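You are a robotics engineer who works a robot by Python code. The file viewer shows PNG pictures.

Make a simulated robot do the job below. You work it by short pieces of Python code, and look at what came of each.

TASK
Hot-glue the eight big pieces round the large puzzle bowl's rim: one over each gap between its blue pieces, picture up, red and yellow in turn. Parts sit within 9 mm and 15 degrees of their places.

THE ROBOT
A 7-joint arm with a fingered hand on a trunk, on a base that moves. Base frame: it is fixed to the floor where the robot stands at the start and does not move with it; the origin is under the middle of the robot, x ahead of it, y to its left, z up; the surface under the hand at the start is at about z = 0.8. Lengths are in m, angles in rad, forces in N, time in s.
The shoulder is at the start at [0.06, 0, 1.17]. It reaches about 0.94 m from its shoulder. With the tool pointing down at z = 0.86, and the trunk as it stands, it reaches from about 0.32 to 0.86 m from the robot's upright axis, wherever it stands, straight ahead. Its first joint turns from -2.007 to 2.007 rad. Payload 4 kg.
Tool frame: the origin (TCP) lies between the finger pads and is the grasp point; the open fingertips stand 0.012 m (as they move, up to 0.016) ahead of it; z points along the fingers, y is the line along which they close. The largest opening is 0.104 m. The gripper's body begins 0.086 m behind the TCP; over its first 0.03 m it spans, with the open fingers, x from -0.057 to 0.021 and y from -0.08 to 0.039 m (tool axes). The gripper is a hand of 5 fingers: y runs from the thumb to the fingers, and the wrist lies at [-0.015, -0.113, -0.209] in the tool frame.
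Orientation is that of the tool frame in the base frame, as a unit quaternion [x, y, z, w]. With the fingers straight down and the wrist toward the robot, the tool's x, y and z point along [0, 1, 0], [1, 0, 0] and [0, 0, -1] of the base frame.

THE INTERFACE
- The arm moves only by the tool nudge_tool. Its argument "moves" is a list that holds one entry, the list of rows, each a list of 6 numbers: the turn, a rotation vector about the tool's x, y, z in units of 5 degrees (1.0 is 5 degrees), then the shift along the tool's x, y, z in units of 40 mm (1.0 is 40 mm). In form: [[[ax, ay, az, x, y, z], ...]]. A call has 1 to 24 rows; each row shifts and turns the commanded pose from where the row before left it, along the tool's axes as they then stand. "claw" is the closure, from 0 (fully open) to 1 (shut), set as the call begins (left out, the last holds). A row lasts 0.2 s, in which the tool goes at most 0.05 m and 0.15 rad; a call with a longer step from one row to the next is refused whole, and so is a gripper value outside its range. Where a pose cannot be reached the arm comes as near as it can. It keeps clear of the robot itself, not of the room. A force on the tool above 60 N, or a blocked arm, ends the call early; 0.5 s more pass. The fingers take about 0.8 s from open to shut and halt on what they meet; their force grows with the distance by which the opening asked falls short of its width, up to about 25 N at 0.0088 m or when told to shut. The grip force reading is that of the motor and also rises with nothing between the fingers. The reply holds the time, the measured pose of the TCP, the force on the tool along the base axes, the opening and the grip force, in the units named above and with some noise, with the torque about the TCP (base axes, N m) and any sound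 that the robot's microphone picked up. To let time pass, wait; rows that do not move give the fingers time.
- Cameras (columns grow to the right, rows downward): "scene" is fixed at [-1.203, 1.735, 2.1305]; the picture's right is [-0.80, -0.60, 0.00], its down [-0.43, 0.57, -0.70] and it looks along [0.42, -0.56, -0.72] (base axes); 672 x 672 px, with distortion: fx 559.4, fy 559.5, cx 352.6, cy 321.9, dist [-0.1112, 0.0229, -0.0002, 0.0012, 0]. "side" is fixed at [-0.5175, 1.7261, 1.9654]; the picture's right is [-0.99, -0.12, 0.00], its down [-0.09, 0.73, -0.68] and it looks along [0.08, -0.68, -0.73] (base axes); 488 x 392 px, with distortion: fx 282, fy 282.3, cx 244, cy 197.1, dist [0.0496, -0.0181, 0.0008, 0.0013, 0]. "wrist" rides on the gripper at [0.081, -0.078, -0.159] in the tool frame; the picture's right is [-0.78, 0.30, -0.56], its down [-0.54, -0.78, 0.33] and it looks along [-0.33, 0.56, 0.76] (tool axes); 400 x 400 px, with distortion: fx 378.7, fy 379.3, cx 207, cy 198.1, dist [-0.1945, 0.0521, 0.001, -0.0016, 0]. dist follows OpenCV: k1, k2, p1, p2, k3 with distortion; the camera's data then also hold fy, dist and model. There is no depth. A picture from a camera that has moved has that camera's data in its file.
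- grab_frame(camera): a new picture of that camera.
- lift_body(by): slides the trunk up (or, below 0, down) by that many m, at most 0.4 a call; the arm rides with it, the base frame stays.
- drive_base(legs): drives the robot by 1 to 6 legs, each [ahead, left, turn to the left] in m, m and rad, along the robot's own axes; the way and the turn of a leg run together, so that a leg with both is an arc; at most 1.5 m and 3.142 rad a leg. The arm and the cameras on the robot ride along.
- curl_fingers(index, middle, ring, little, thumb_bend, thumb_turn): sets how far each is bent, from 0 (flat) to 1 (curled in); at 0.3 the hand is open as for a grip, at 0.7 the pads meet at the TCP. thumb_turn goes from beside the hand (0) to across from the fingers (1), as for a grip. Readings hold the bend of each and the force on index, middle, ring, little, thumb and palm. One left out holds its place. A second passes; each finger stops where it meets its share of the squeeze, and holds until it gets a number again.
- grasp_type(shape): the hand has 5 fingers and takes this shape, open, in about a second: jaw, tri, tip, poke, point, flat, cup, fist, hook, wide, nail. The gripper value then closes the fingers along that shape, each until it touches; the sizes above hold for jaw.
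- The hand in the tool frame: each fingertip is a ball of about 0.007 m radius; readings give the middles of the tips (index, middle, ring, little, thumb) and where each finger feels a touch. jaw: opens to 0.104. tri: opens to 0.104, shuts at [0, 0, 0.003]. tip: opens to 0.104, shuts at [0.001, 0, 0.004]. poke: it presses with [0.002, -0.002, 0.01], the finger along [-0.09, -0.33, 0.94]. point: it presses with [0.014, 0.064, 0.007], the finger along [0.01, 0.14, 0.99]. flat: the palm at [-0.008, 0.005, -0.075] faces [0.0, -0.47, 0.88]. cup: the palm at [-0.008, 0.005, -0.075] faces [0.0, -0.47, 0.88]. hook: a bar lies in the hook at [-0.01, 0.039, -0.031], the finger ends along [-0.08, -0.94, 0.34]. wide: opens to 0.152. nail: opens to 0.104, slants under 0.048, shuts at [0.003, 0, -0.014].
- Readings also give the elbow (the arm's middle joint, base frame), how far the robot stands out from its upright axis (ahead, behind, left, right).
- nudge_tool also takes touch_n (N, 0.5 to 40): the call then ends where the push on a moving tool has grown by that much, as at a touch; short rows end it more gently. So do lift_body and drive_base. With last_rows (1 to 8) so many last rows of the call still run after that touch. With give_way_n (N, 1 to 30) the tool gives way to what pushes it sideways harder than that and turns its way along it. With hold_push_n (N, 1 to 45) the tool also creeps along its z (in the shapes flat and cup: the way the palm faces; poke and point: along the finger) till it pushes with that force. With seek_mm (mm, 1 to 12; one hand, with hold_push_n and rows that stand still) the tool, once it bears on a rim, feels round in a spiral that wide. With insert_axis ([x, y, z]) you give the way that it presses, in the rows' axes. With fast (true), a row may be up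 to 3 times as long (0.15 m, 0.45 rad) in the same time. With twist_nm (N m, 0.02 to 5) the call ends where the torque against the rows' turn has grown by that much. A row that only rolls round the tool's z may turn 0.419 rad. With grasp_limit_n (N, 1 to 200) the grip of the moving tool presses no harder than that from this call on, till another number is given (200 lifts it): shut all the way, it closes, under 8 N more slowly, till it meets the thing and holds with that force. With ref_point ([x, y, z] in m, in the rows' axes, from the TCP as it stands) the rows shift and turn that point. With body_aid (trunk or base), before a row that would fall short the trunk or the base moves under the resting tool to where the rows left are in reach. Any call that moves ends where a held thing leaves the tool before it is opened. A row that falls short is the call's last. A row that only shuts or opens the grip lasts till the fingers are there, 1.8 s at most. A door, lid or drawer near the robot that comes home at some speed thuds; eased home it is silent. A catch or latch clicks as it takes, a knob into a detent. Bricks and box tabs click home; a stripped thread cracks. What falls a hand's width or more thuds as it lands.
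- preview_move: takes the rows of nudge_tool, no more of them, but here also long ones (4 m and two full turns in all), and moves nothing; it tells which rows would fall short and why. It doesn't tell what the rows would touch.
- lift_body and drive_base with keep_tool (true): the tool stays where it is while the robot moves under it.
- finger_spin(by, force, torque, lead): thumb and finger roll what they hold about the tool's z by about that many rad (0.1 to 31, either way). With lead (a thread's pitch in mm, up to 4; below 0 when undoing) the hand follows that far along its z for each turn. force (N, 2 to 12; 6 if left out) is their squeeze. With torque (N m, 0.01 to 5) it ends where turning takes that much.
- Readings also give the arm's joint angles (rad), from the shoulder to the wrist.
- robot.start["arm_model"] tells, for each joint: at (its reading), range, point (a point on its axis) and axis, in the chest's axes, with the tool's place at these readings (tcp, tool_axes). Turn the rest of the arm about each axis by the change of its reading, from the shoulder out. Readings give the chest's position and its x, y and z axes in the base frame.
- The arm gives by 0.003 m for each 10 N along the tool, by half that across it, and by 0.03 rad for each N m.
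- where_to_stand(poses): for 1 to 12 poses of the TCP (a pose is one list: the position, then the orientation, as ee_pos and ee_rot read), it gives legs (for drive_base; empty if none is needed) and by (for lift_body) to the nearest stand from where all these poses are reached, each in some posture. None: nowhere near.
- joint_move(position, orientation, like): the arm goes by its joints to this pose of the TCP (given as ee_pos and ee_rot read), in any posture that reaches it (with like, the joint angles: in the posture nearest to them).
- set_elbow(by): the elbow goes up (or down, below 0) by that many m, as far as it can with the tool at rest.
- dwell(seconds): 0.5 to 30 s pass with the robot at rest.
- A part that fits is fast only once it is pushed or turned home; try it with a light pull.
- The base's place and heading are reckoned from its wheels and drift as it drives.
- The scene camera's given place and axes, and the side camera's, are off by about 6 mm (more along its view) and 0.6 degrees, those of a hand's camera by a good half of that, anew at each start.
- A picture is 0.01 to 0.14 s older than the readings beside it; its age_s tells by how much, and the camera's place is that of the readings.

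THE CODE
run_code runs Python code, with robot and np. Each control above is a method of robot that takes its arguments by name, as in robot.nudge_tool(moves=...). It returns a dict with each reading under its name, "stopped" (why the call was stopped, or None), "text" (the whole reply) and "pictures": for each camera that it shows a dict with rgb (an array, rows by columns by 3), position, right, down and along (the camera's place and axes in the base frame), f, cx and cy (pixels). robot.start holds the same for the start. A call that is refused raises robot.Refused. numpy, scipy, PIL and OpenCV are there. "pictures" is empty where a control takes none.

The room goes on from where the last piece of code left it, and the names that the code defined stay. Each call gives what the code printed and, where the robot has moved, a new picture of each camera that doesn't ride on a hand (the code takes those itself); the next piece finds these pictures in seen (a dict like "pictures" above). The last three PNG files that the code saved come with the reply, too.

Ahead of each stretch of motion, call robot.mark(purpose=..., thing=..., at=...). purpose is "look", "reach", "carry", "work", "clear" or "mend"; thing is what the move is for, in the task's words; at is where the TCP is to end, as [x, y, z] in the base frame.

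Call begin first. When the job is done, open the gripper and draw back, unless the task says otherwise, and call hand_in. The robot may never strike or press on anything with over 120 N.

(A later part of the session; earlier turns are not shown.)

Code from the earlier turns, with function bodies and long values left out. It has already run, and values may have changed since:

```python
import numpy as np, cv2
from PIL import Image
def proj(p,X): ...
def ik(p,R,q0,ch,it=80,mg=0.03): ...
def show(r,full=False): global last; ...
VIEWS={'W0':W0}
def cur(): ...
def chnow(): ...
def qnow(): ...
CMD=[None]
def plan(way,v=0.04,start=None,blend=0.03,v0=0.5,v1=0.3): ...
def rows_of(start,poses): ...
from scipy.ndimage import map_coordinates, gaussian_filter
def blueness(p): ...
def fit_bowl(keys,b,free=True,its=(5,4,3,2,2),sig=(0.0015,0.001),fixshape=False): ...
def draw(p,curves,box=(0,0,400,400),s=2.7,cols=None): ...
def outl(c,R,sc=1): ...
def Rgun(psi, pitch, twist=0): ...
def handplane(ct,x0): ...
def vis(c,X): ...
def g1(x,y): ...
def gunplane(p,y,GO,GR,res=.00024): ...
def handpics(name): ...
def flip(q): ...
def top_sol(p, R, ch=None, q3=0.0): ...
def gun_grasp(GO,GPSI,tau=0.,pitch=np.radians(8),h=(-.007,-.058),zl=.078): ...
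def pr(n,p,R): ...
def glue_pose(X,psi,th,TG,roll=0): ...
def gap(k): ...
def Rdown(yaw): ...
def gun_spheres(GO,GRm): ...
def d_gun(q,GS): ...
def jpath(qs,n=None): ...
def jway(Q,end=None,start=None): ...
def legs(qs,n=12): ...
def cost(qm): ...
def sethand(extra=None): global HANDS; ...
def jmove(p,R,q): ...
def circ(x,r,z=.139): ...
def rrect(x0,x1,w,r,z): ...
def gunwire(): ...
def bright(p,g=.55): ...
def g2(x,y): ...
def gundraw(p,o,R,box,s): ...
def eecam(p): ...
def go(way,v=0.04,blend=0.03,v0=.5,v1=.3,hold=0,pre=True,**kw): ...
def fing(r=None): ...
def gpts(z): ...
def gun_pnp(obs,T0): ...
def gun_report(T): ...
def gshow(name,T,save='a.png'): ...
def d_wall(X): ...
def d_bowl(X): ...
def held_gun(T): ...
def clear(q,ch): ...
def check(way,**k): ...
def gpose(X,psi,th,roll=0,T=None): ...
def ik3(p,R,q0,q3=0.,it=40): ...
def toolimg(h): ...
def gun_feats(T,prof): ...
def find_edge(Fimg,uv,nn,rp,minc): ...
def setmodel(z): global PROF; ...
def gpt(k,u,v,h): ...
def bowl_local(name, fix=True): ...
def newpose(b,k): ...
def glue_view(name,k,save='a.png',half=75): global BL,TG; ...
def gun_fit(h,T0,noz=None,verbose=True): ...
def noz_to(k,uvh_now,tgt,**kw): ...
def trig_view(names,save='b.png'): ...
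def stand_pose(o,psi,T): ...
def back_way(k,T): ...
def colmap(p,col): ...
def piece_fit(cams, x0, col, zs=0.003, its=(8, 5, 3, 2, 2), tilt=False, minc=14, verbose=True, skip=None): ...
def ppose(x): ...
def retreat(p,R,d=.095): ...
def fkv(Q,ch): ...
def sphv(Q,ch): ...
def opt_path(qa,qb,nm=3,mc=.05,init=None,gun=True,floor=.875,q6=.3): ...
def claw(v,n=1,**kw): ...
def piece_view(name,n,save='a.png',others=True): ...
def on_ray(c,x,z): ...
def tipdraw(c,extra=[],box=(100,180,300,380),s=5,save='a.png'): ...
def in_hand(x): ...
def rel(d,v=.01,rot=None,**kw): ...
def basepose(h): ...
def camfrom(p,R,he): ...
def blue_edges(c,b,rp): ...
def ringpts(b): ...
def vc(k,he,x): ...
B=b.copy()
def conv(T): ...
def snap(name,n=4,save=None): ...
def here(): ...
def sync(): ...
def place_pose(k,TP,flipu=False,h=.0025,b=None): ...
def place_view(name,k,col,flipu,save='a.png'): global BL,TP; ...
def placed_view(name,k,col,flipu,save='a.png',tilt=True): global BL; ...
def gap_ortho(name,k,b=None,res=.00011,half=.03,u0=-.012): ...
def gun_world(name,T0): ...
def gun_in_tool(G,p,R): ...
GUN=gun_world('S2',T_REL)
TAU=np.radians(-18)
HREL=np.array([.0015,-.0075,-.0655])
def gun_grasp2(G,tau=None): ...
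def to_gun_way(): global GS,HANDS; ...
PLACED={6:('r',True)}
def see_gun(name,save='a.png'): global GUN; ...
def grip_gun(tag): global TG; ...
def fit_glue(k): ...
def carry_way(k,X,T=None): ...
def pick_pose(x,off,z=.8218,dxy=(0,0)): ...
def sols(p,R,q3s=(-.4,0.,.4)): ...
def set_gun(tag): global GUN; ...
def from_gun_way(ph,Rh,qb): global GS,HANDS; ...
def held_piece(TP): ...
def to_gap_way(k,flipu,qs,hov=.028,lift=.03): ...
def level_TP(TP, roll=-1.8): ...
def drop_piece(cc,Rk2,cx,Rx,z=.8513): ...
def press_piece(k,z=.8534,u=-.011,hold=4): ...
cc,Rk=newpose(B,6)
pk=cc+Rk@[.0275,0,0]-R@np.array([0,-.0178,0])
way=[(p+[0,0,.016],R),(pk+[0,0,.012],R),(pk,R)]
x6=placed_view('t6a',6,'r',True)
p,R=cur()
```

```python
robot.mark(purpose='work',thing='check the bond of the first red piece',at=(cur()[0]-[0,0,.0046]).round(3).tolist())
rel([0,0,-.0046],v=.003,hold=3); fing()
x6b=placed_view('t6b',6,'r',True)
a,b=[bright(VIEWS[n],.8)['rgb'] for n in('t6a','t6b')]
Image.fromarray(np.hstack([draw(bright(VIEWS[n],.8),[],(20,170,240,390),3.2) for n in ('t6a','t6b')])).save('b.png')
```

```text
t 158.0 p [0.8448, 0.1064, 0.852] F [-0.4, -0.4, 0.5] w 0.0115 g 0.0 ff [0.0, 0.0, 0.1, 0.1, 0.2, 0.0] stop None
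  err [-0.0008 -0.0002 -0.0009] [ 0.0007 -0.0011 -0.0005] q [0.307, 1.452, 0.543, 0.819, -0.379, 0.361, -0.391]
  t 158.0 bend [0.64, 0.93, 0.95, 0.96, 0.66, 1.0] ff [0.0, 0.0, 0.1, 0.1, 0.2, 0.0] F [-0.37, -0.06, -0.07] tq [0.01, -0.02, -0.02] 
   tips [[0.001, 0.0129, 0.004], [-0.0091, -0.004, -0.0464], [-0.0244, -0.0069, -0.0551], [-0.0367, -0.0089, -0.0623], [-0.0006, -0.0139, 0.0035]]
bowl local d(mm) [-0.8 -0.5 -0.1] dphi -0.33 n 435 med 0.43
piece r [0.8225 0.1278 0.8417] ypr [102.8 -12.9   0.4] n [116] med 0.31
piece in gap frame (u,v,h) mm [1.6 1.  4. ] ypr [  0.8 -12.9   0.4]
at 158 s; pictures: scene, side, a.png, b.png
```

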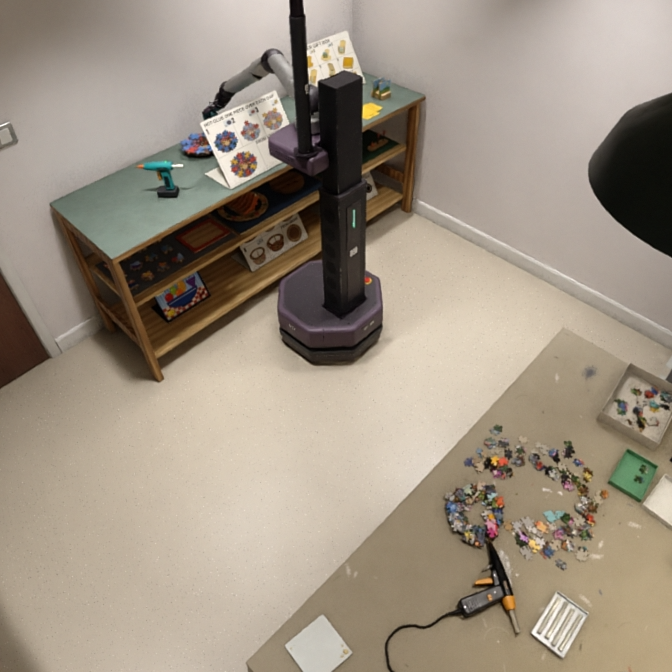

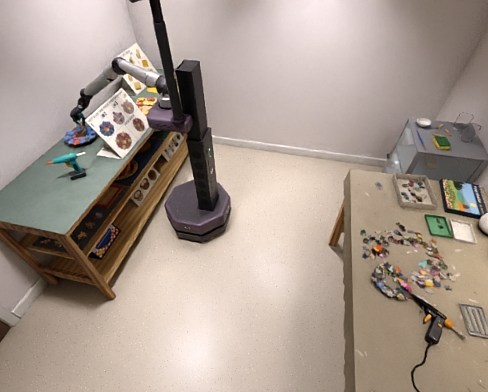

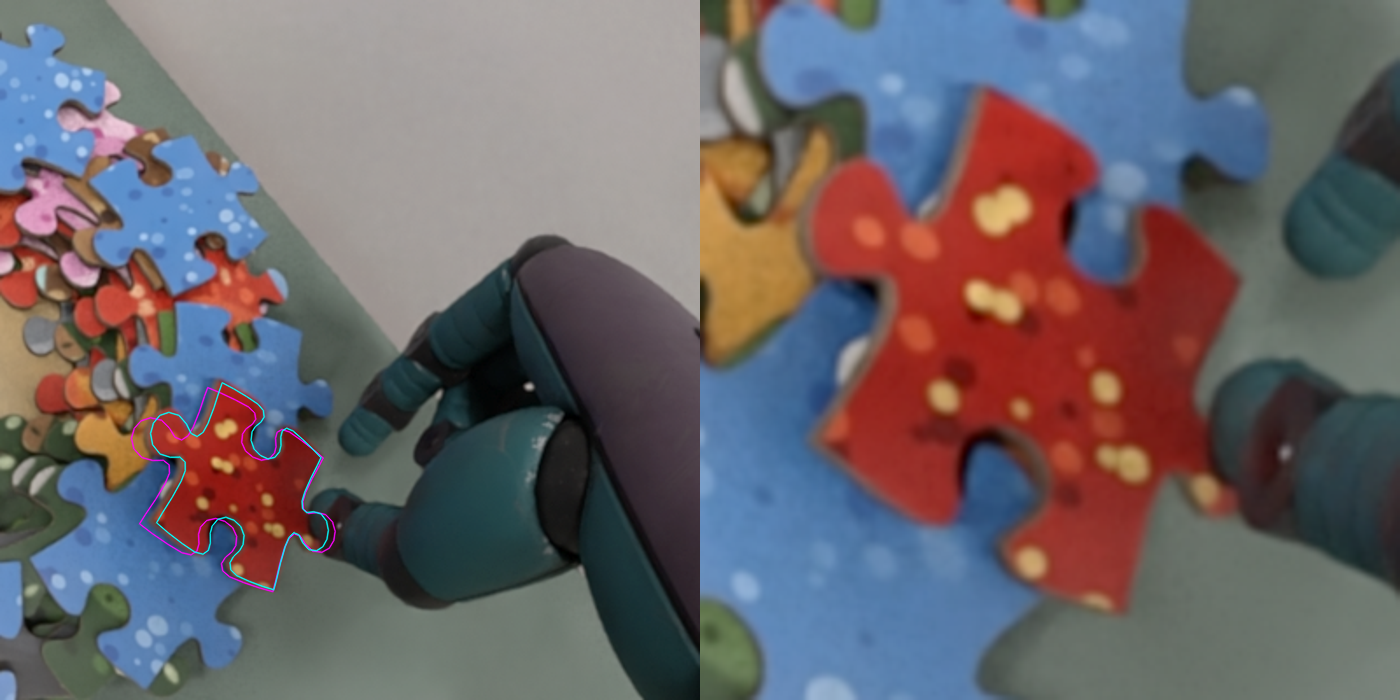

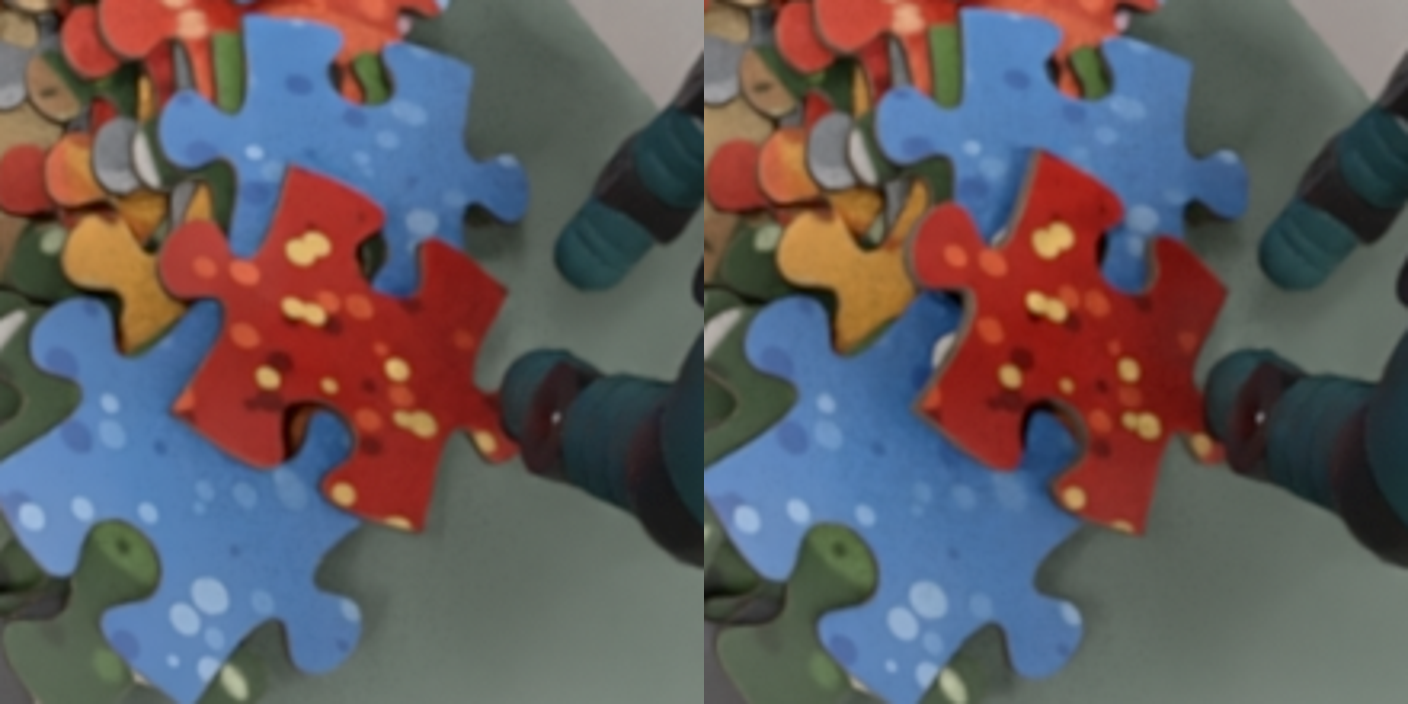

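```python
ims=[]
for n in ['W1','W2','W3','W4']:
    ims.append(np.array(Image.fromarray(np.clip(VIEWS[n]['rgb'],0,255).astype(np.uint8)).resize((700,700),Image.BICUBIC)))
Image.fromarray(np.vstack([np.hstack(ims[:2]),np.hstack(ims[2:])])).save('a.png')
row=[]
for n,k in [('N9',6),('N10',6),('N11',6),('L1',6),('t6b',6),('g2c',2),('g2d',2),('g2i',2),('l2a',2),('l2b',2)]:
    try: row.append(gap_ortho(n,k,B)[::2,::2])
    except Exception as e: print(n,e); row.append(np.zeros((270,270,3),np.uint8))
Image.fromarray(np.vstack([np.hstack(row[:5]),np.hstack(row[5:])])).save('b.png')
```

```text
at 158 s; pictures: a.png, b.png
```

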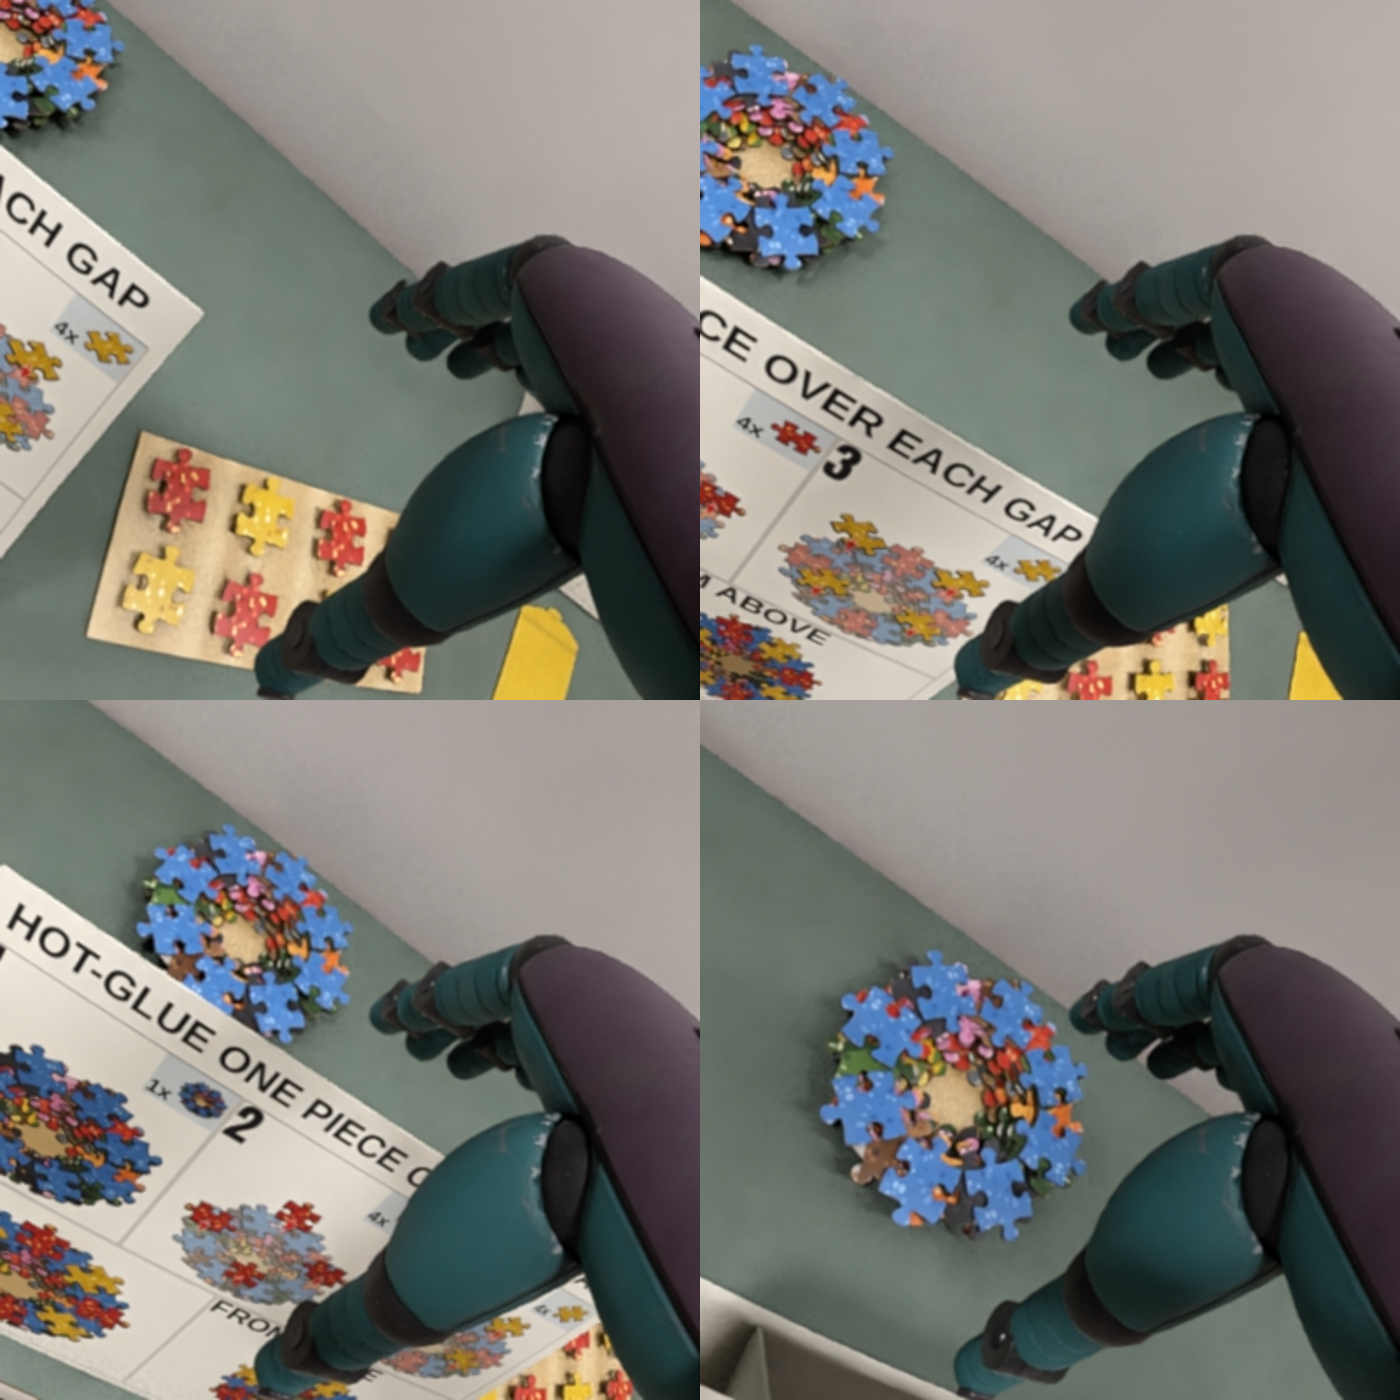

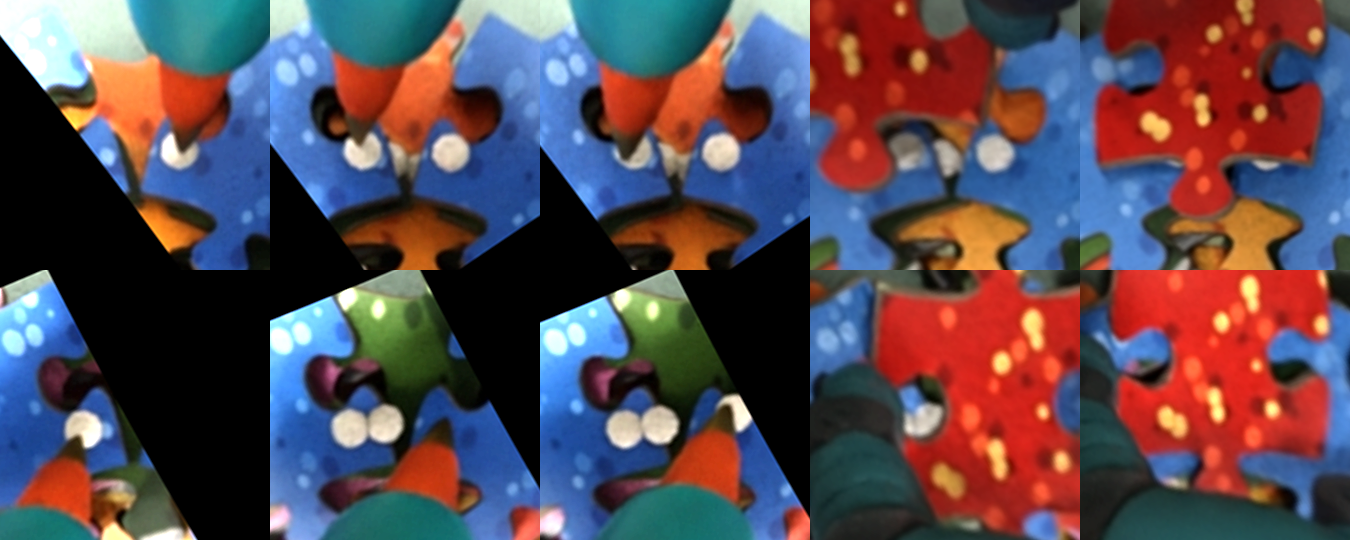

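```python
def lin(v): v=np.array(v)/255.; return np.where(v<.04045,v/12.92,((v+.055)/1.055)**2.4)
def samp(n,k,uv,r=.002,dz=.001):
    c=eecam(VIEWS[n]); b=bowl_local(n); cc,Rk=newpose(b,k); out=[]
    for u,v in uv:
        g=np.array([[u+a,v+b_,dz] for a in np.linspace(-r,r,5) for b_ in np.linspace(-r,r,5)])@Rk.T+cc; px=proj(c,g)
        out.append(np.median(np.c_[[map_coordinates(c['rgb'][...,j].astype(float),[px[:,1],px[:,0]],order=1) for j in range(3)]].T,0))
    return out
import io,contextlib
for n,k,d,bl in [('N9',6,(-.0158,-.0105),(-.022,-.016)),('N10',6,(-.0158,-.0105),(-.022,-.016)),('N11',6,(-.0158,-.0105),(-.022,-.016)),('L1',6,(-.0158,-.0105),(-.022,-.016)),('g2c',2,(-.016,.011),(-.018,.02)),('g2d',2,(-.016,.011),(-.018,.02)),('g2f',2,(-.016,.011),(-.018,.02)),('g2i',2,(-.016,.011),(-.018,.02))]:
    with contextlib.redirect_stdout(io.StringIO()): a,b_=samp(n,k,[d,bl])
    print(n,VIEWS[n]['rd']['clock'],a.round(0),b_.round(0),(lin(a)/lin(b_)).round(2),(lin(a)/lin(a)[1]).round(2))
ims=[]
for n,k,d in [('N10',6,(-.0158,-.004)),('N11',6,(-.0158,-.004)),('L1',6,(-.0158,-.004)),('t6b',6,(-.0158,-.004)),('g2d',2,(-.016,.006)),('g2i',2,(-.016,.006)),('l2a',2,(-.016,.006)),('L2',6,(-.0158,-.004))]:
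    c=eecam(VIEWS[n]); cc,Rk=newpose(B,k); u=proj(c,cc+Rk@[*d,0]); x0=int(np.clip(u[0]-28,0,344)); y0=int(np.clip(u[1]-28,0,344))
    ims.append(draw(bright(c,.8),[],(x0,y0,x0+56,y0+56),6.25))
Image.fromarray(np.vstack([np.hstack(ims[:4]),np.hstack(ims[4:])])).save('a.png')
```

```text
N9 51.5 [70. 68. 61.] [19. 33. 62.] [9.38 3.75 0.98] [1.06 1.   0.81]
N10 52.9 [94. 85. 76.] [15. 30. 60.] [24.14  7.13  1.61] [1.21 1.   0.79]
N11 53.8 [92. 85. 76.] [15. 30. 59.] [21.48  7.21  1.65] [1.16 1.   0.79]
L1 83.8 [160. 154. 146.] [ 38.  77. 130.] [18.39  4.35  1.29] [1.09 1.   0.89]
g2c 114.7 [84. 78. 67.] [10. 25. 52.] [28.81  7.97  1.62] [1.17 1.   0.74]
g2d 117.3 [90. 85. 75.] [14. 31. 63.] [23.66  6.48  1.43] [1.13 1.   0.78]
g2f 119.9 [94. 89. 79.] [14. 33. 67.] [25.52  6.51  1.4 ] [1.11 1.   0.78]
g2i 123.4 [86. 80. 70.] [13. 30. 61.] [23.53  6.18  1.31] [1.16 1.   0.77]
at 158 s; pictures: a.png
```

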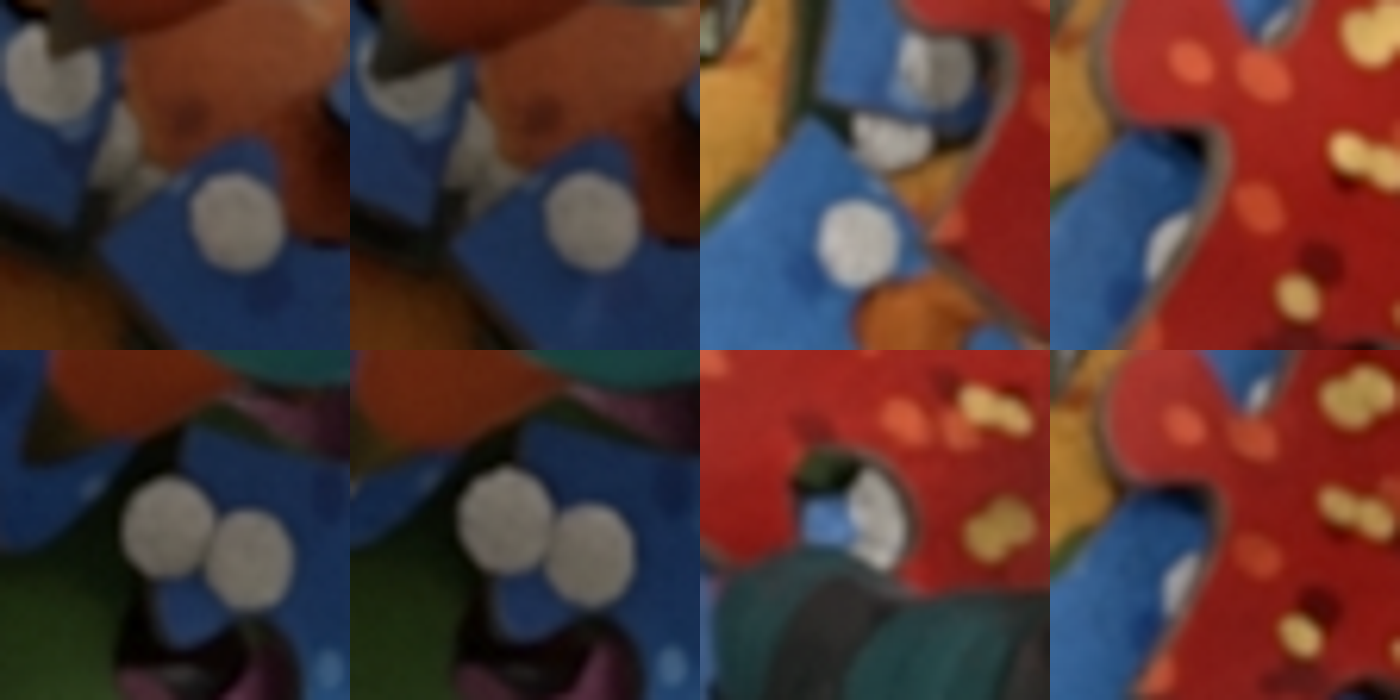

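```python
p,R=CMD[0]; cc,Rk=newpose(B,2); pk=cc+Rk@[-.013,0,0]; pk[2]=.8522
robot.mark(purpose='mend',thing='press the second red piece into its glue',at=pk.round(3).tolist())
way=[(p+[0,0,.02],R),(pk+[0,0,.018],R),(pk+[0,0,.006],R)]
s,ps=plan(way,v=.04,blend=.01,v0=.12,v1=.2); s2,ps2=plan([(pk,R)],v=.003,start=ps[-1],v0=1,v1=.6)
rows=rows_of(s,ps+ps2)+[[0.]*6]*2; print(len(rows))
show(robot.nudge_tool(moves=[rows])); CMD[0]=ps2[-1]; fing()
x=placed_view('l2e',2,'r',True)
```

```text
13
t 160.8 p [0.7883, 0.2821, 0.8524] F [-2.1, -1.2, 3.3] w 0.0115 g 0.0 ff [0.1, 0.0, 0.0, 0.0, 4.1, 0.0] stop None
  t 160.8 bend [0.64, 0.93, 0.95, 0.96, 0.65, 1.0] ff [0.1, 0.0, 0.0, 0.0, 4.1, 0.0] F [-0.83, -0.15, 4.2] tq [-0.05, 0.11, 0.02] 
   tips [[0.001, 0.0129, 0.004], [-0.0091, -0.004, -0.0464], [-0.0244, -0.0069, -0.0551], [-0.0367, -0.0089, -0.0623], [-0.0001, -0.0148, 0.0033]] 
   touch: [-, -, -, -, [0.004, -0.0183, 0.0117]]
bowl local d(mm) [-1.  -0.6 -0.8] dphi -0.40 n 251 med 0.38
piece r [0.785  0.2948 0.8394] ypr [-78.1  -0.5  -1.4] n [85] med 0.27
piece in gap frame (u,v,h) mm [0.5 0.6 2.3] ypr [-0.1 -0.5 -1.4]
at 161 s; pictures: scene, side, a.png
```

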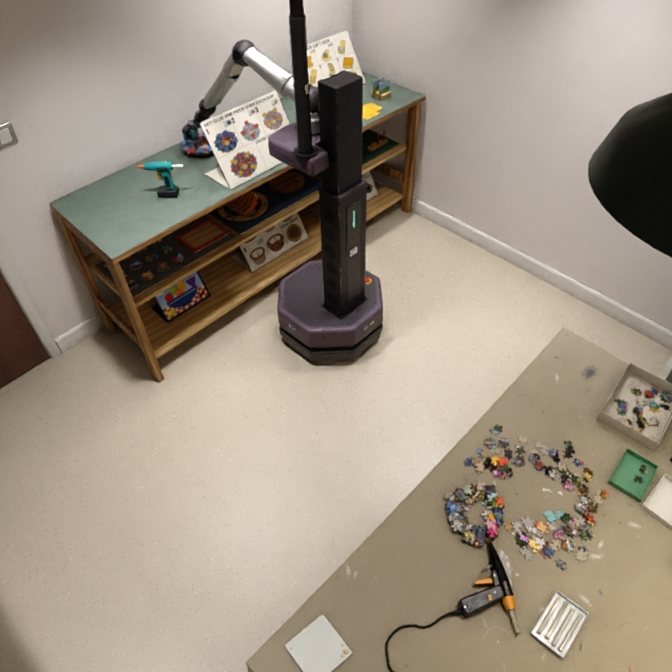

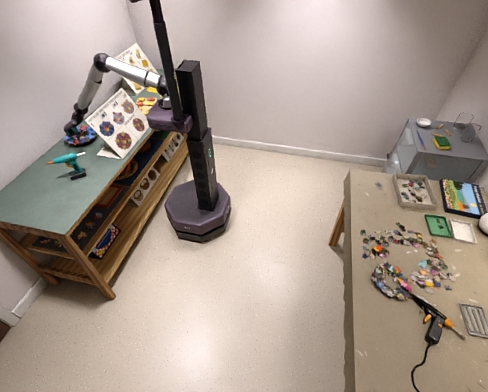

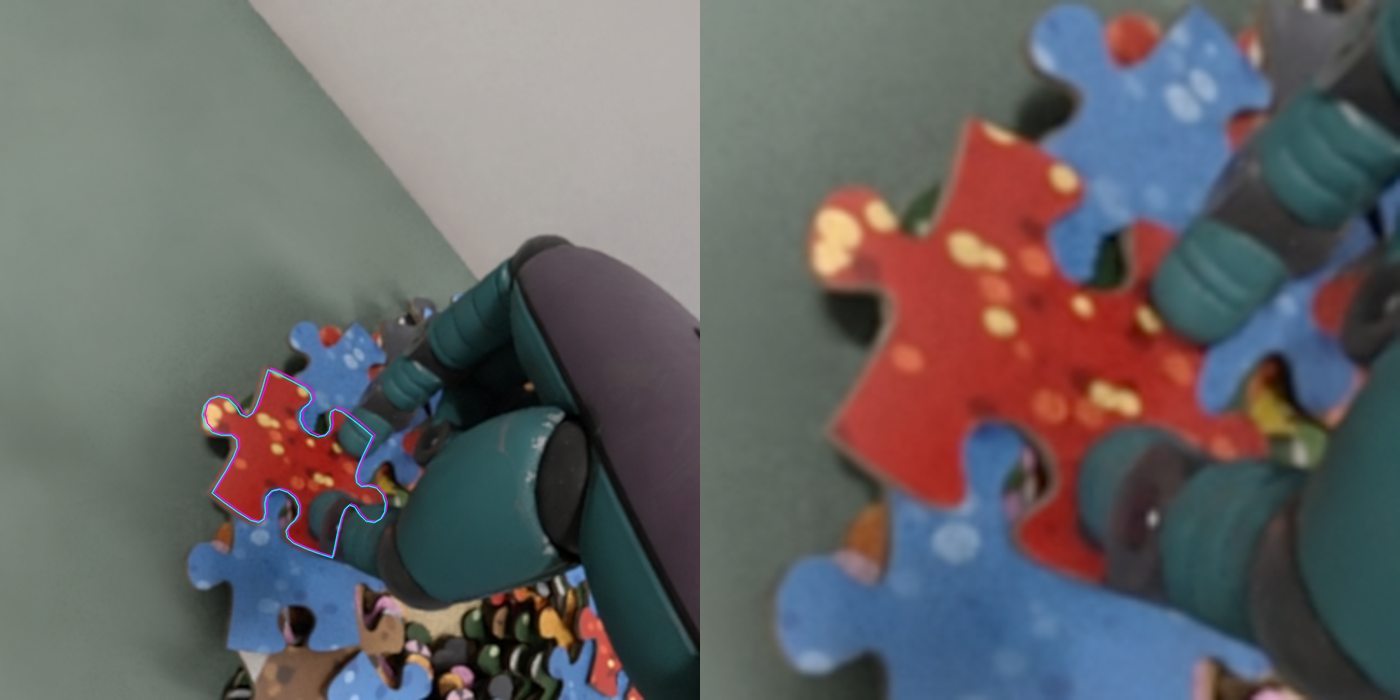

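```python
rel([0,0,-.0009],v=.004,hold=18); fing()
x=placed_view('l2f',2,'r',True)
Image.fromarray(np.hstack([draw(bright(VIEWS[n],.8),[],(100,160,330,400),2.9) for n in ('l2c','l2f')])).save('b.png')
```

```text
t 164.7 p [0.7895, 0.2835, 0.8538] F [0.0, 0.8, 5.0] w 0.0077 g 0.6 ff [1.4, 0.1, 0.0, 0.0, 4.0, 0.0] stop None
  err [0.0005 0.0013 0.0025] [ 0.001  -0.0039 -0.0005] q [-0.11, 1.234, 0.148, 1.203, -0.262, 0.061, 0.047]
   ['touch: [[0.0038, 0.0098, 0.0116], -, -, -, [0.0026, -0.014, 0.0122]]']
  t 164.7 bend [0.69, 0.94, 0.96, 0.97, 0.67, 1.0] ff [1.4, 0.1, 0.0, 0.0, 4.0, 0.0] F [-0.13, 0.1, 3.93] tq [0.02, 0.04, -0.01] 
   tips [[0.0004, 0.0081, 0.0041], [-0.0091, -0.0034, -0.0492], [-0.0254, -0.0073, -0.0564], [-0.0364, -0.0078, -0.062], [0.0004, -0.0106, 0.0017]] 
   touch: [[0.0038, 0.0098, 0.0116], -, -, -, [0.0026, -0.014, 0.0122]]
bowl local d(mm) [-0.1 -0.5  0.4] dphi -0.18 n 260 med 0.40
piece r [0.7855 0.2949 0.8403] ypr [-77.6  -0.3  -0.9] n [82] med 0.33
piece in gap frame (u,v,h) mm [0.6 0.7 2. ] ypr [ 0.2 -0.3 -0.9]
at 165 s; pictures: scene, side, a.png, b.png
```

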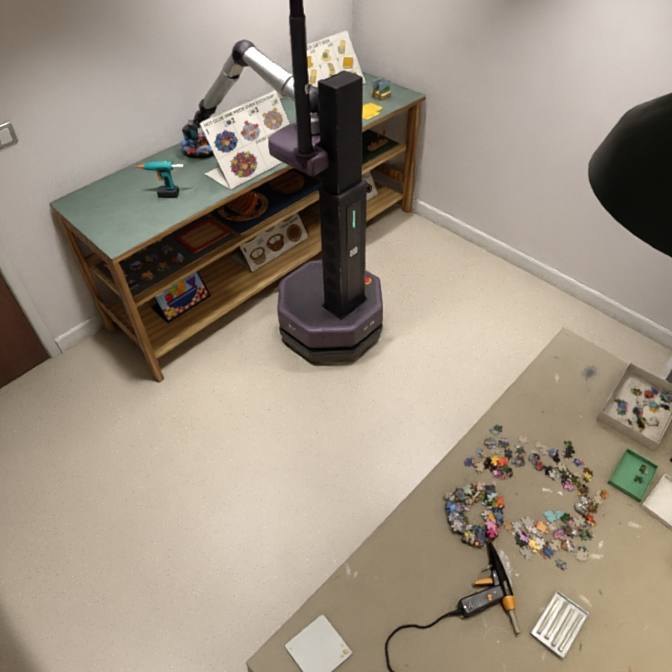

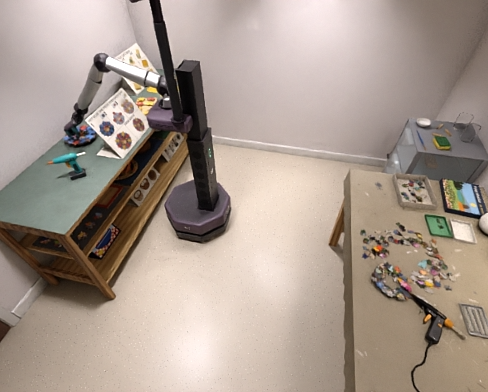

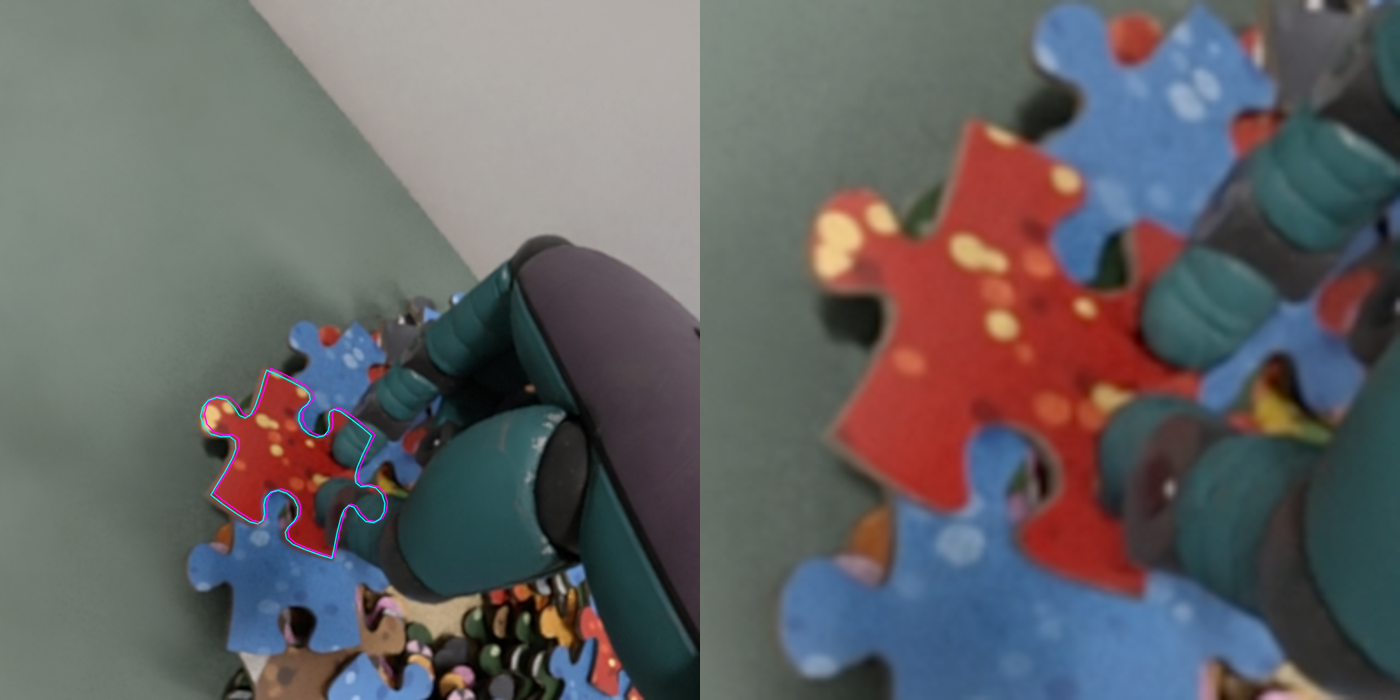

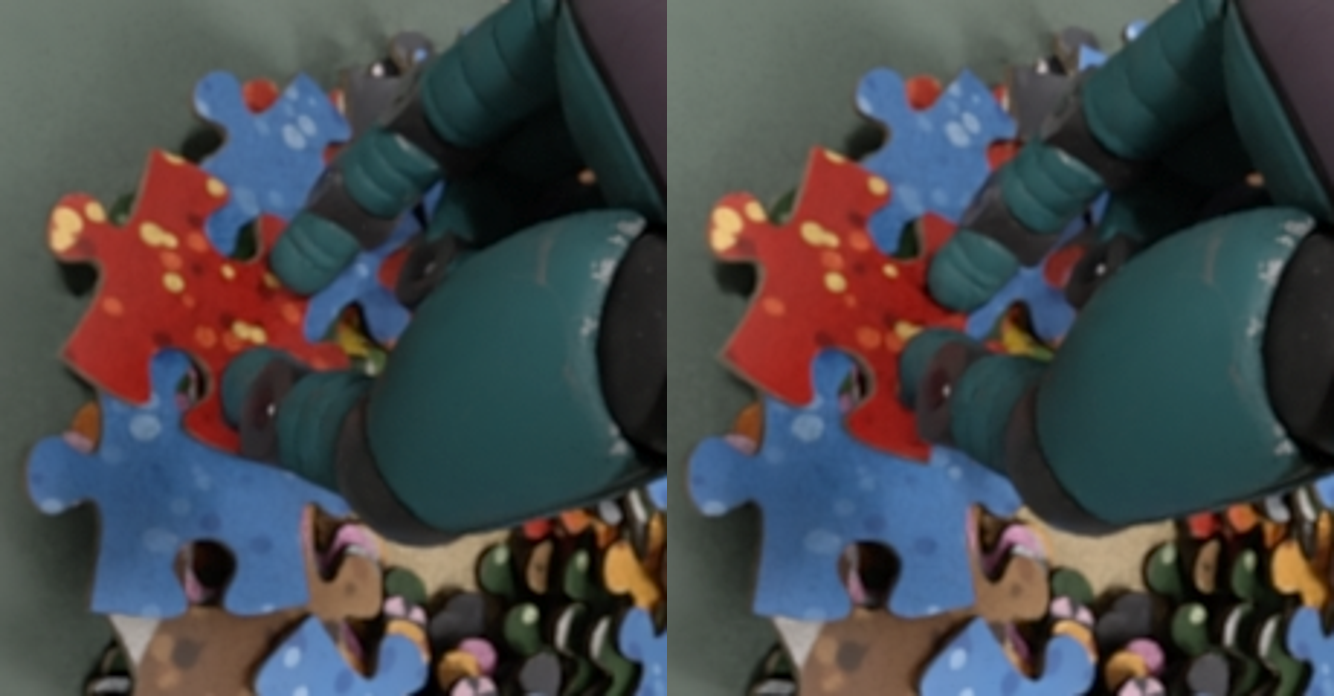

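```python
def knob_test(k,tag,col,flipu,z=.8522,ny=-.016):
    p,R=CMD[0]; cc,Rk=newpose(B,k); pk=cc+Rk@[.0275,0,0]-R@np.array([0,ny,0]); pk[2]=z
    robot.mark(purpose='work',thing='check the bond of the piece',at=pk.round(3).tolist())
    way=[(np.r_[p[:2],z+.008],R),(pk+[0,0,.008],R),(pk+[0,0,.005],R)]
    s,ps=plan(way,v=.016,blend=.003,v0=.4,v1=.25); s2,ps2=plan([(pk,R)],v=.003,start=ps[-1],v0=1,v1=.6)
    rows=rows_of(s,ps+ps2)+[[0.]*6]*2
    show(robot.nudge_tool(moves=[rows])); CMD[0]=ps2[-1]; fing()
    return placed_view(tag,k,col,flipu)
x=knob_test(2,'t2a','r',True)
```

```text
t 167.0 p [0.7954, 0.3266, 0.8527] F [0.7, -0.6, 0.5] w 0.0131 g 0.0 ff [0.0, 0.0, 0.0, 0.0, 0.0, 0.0] stop None
  t 167.0 bend [0.65, 0.93, 0.95, 0.96, 0.65, 1.0] ff [0.0, 0.0, 0.0, 0.0, 0.0, 0.0] F [0.02, 0.1, 0.01] tq [0.02, -0.01, -0.01] 
   tips [[0.0008, 0.0133, 0.004], [-0.0087, -0.0025, -0.0479], [-0.0258, -0.0072, -0.0547], [-0.0364, -0.008, -0.0606], [0.0002, -0.0137, 0.0035]]
bowl local d(mm) [-1.   0.3 -0.3] dphi 0.15 n 62 med 0.34
piece r [0.7846 0.2952 0.8397] ypr [-78.1  -8.1   0.3] n [69] med 0.37
piece in gap frame (u,v,h) mm [0.1 0.4 2.1] ypr [-0.6 -8.1  0.3]
at 167 s; pictures: scene, side, a.png
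```

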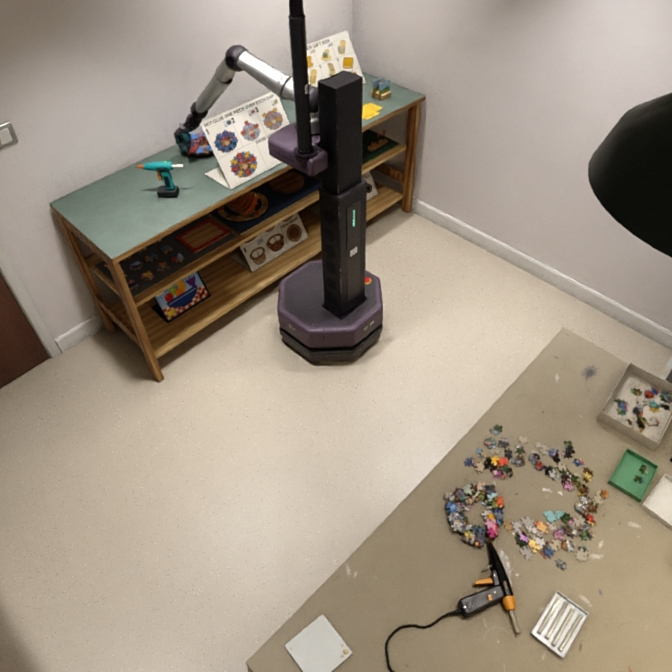

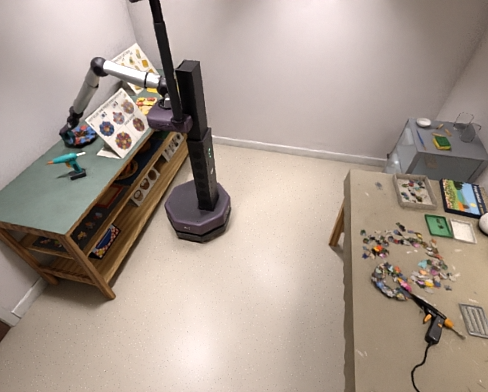

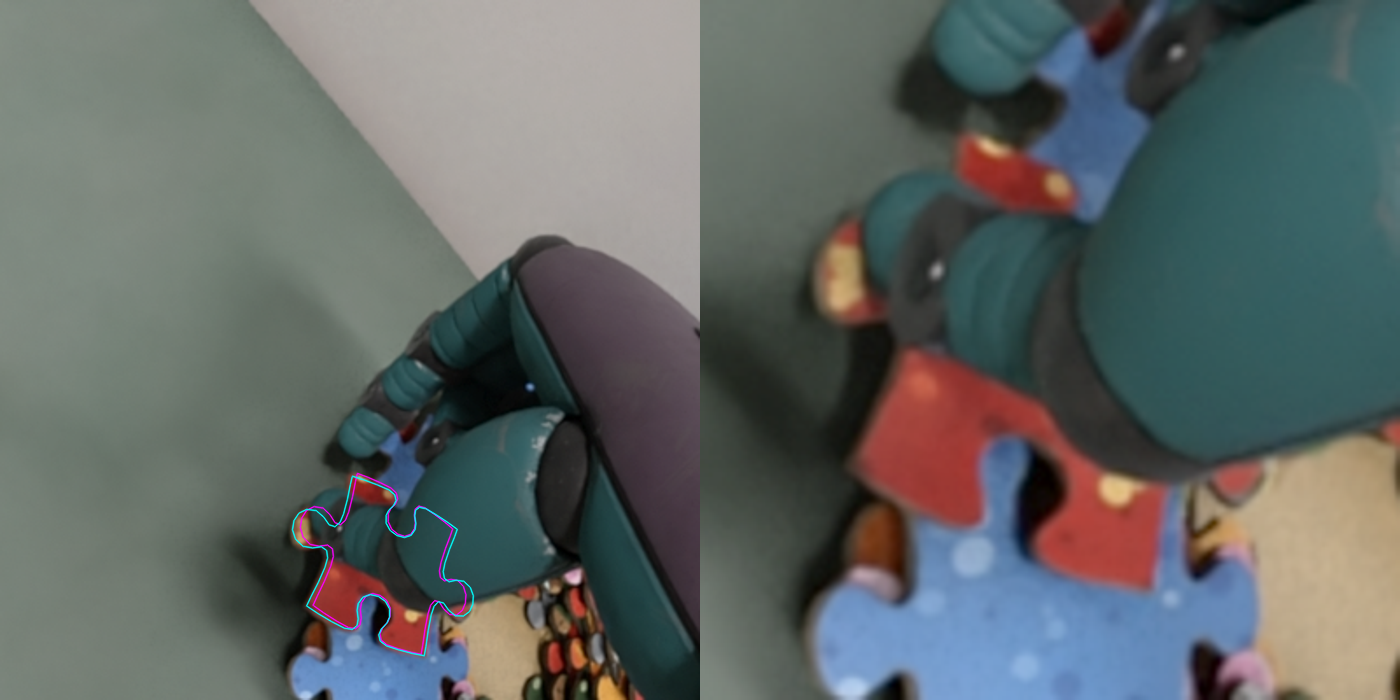

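```python
robot.mark(purpose='mend',thing='glue gun, to glue the loose red pieces anew',at=gun_grasp2(GUN)[0].round(3).tolist())
p,R=CMD[0]; go([(p+[0,0,.04],R)],v=.02,v0=.2,v1=.6,grasp_limit_n=200)
x2=placed_view('t2b',2,'r',True)
show(robot.grasp_type(shape='jaw')); sync(); ch=chnow()
HREL[0]=-.004; print(HREL,np.degrees(TAU))
way=to_gun_way(); s,ps,o=check(way,v=.048,blend=.02,v1=.25)
```

```text
t 168.5 p [0.7951, 0.3255, 0.8905] F [0.3, -0.1, 0.3] w 0.0131 g 0.0 ff [0.0, 0.0, 0.0, 0.0, 0.1, 0.0] stop None
  err [-0.0009  0.0004 -0.0017] [-0.0021 -0.0014 -0.0005] q [-0.22, 1.168, 0.091, 1.19, -0.215, 0.133, 0.108]
bowl local d(mm) [-0.4 -0.6 -0.2] dphi -0.10 n 181 med 0.29
piece r [0.7849 0.2952 0.84  ] ypr [-78.3  -1.4  -0.5] n [86] med 0.36
piece in gap frame (u,v,h) mm [1.1 0.8 2.3] ypr [-0.6 -1.4 -0.5]
t 169.4 p [0.7952, 0.3256, 0.8906] F [0.0, -0.3, 0.1] w 0.0936 g 0.1 ff [0.0, 0.1, 0.0, 0.0, 0.1, 0.0] stop None
[-0.004  -0.0075 -0.0655] -18.0
opt: card 0.054 wall 0.088 low 0.871 gun 0.029 len 0.46 [[0.8, 0.33, 0.89], [0.78, 0.39, 0.95], [0.76, 0.45, 1.0], [0.72, 0.5, 1.03], [0.67, 0.53, 1.03], [0.61, 0.54, 1.0], [0.58, 0.54, 0.97], [0.58, 0.52, 0.92]]
18 rows; ikerr 0.0001 clear card/wall/table/bowl [0.0541 0.0974 0.0337 0.0609] q [-1.19  1.62 -0.24  1.08  1.55 -1.26  1.09] maxdq [0.14 0.13 0.09 0.16 0.18 0.16 0.12] q2max 1.62
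at 170 s; pictures: scene, side, a.png
```

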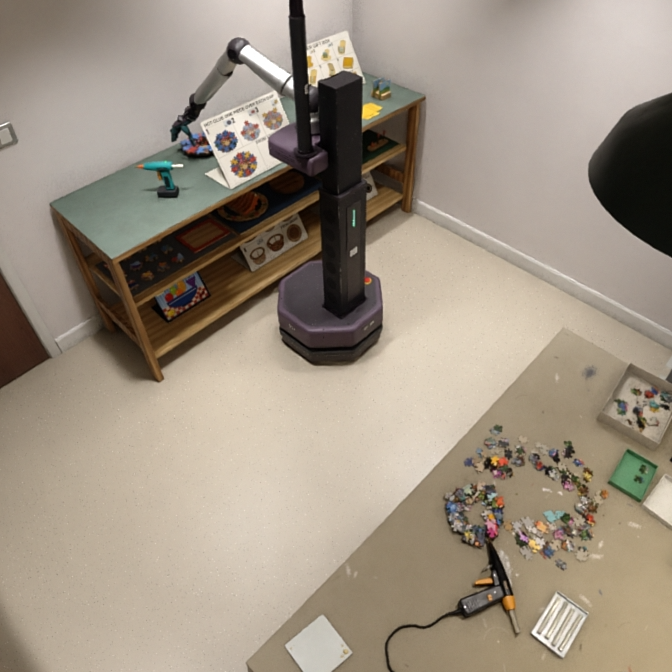

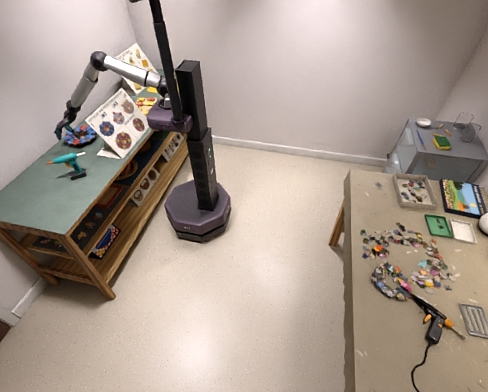

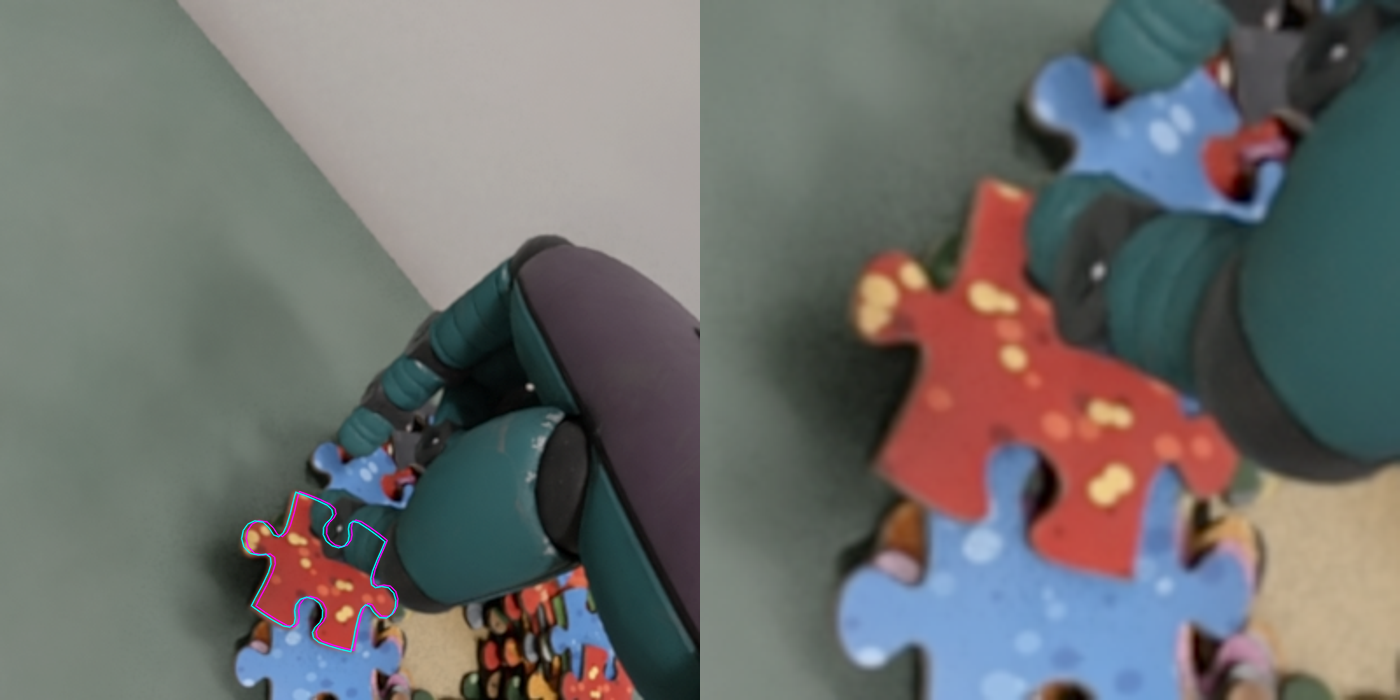

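```python
TAU=np.radians(-14); way=to_gun_way(); s,ps,o=check(way,v=.048,blend=.02,v1=.25)
robot.mark(purpose='reach',thing='glue gun',at=gun_grasp2(GUN)[0].round(3).tolist())
go(way,v=.048,blend=.02,v1=.25); see_gun('G13')
pg,Rg=gun_grasp2(GUN); print(pg, ik(pg,Rg,qnow(),chnow())[0].round(2))
```

```text
opt: card 0.054 wall 0.088 low 0.871 gun 0.028 len 0.46 [[0.8, 0.33, 0.89], [0.78, 0.39, 0.95], [0.76, 0.45, 1.0], [0.72, 0.5, 1.03], [0.67, 0.53, 1.03], [0.61, 0.54, 1.0], [0.58, 0.54, 0.97], [0.58, 0.52, 0.92]]
18 rows; ikerr 0.0001 clear card/wall/table/bowl [0.0541 0.0974 0.0336 0.0602] q [-1.14  1.59 -0.16  1.14  1.38 -1.27  1.15] maxdq [0.13 0.13 0.08 0.16 0.16 0.18 0.11] q2max 1.59
t 174.4 p [0.6619, 0.5663, 0.8917] F [0.1, 0.1, -1.2] w 0.0983 g 0.1 ff [0.1, 0.1, 0.0, 0.0, 0.1, 0.0] stop None
  err [0.0009 0.0008 0.0022] [ 0.0049 -0.0029  0.0001] q [-1.138, 1.578, -0.173, 1.147, 1.386, -1.262, 1.154]
gunfit n 32 15 rms 0.19 noz tool [ 55.4 -42.5  85.3] dir [ 0.063 -0.242  0.968] up [ 0.998  0.006 -0.063]
gun world [0.637  0.573  0.8057] ypr [36.4  0.2 -0.4]
[0.6901 0.5834 0.8904] [-1.1   1.63 -0.17  0.99  1.39 -1.23  1.05]
at 174 s; pictures: scene, side, a.png
```

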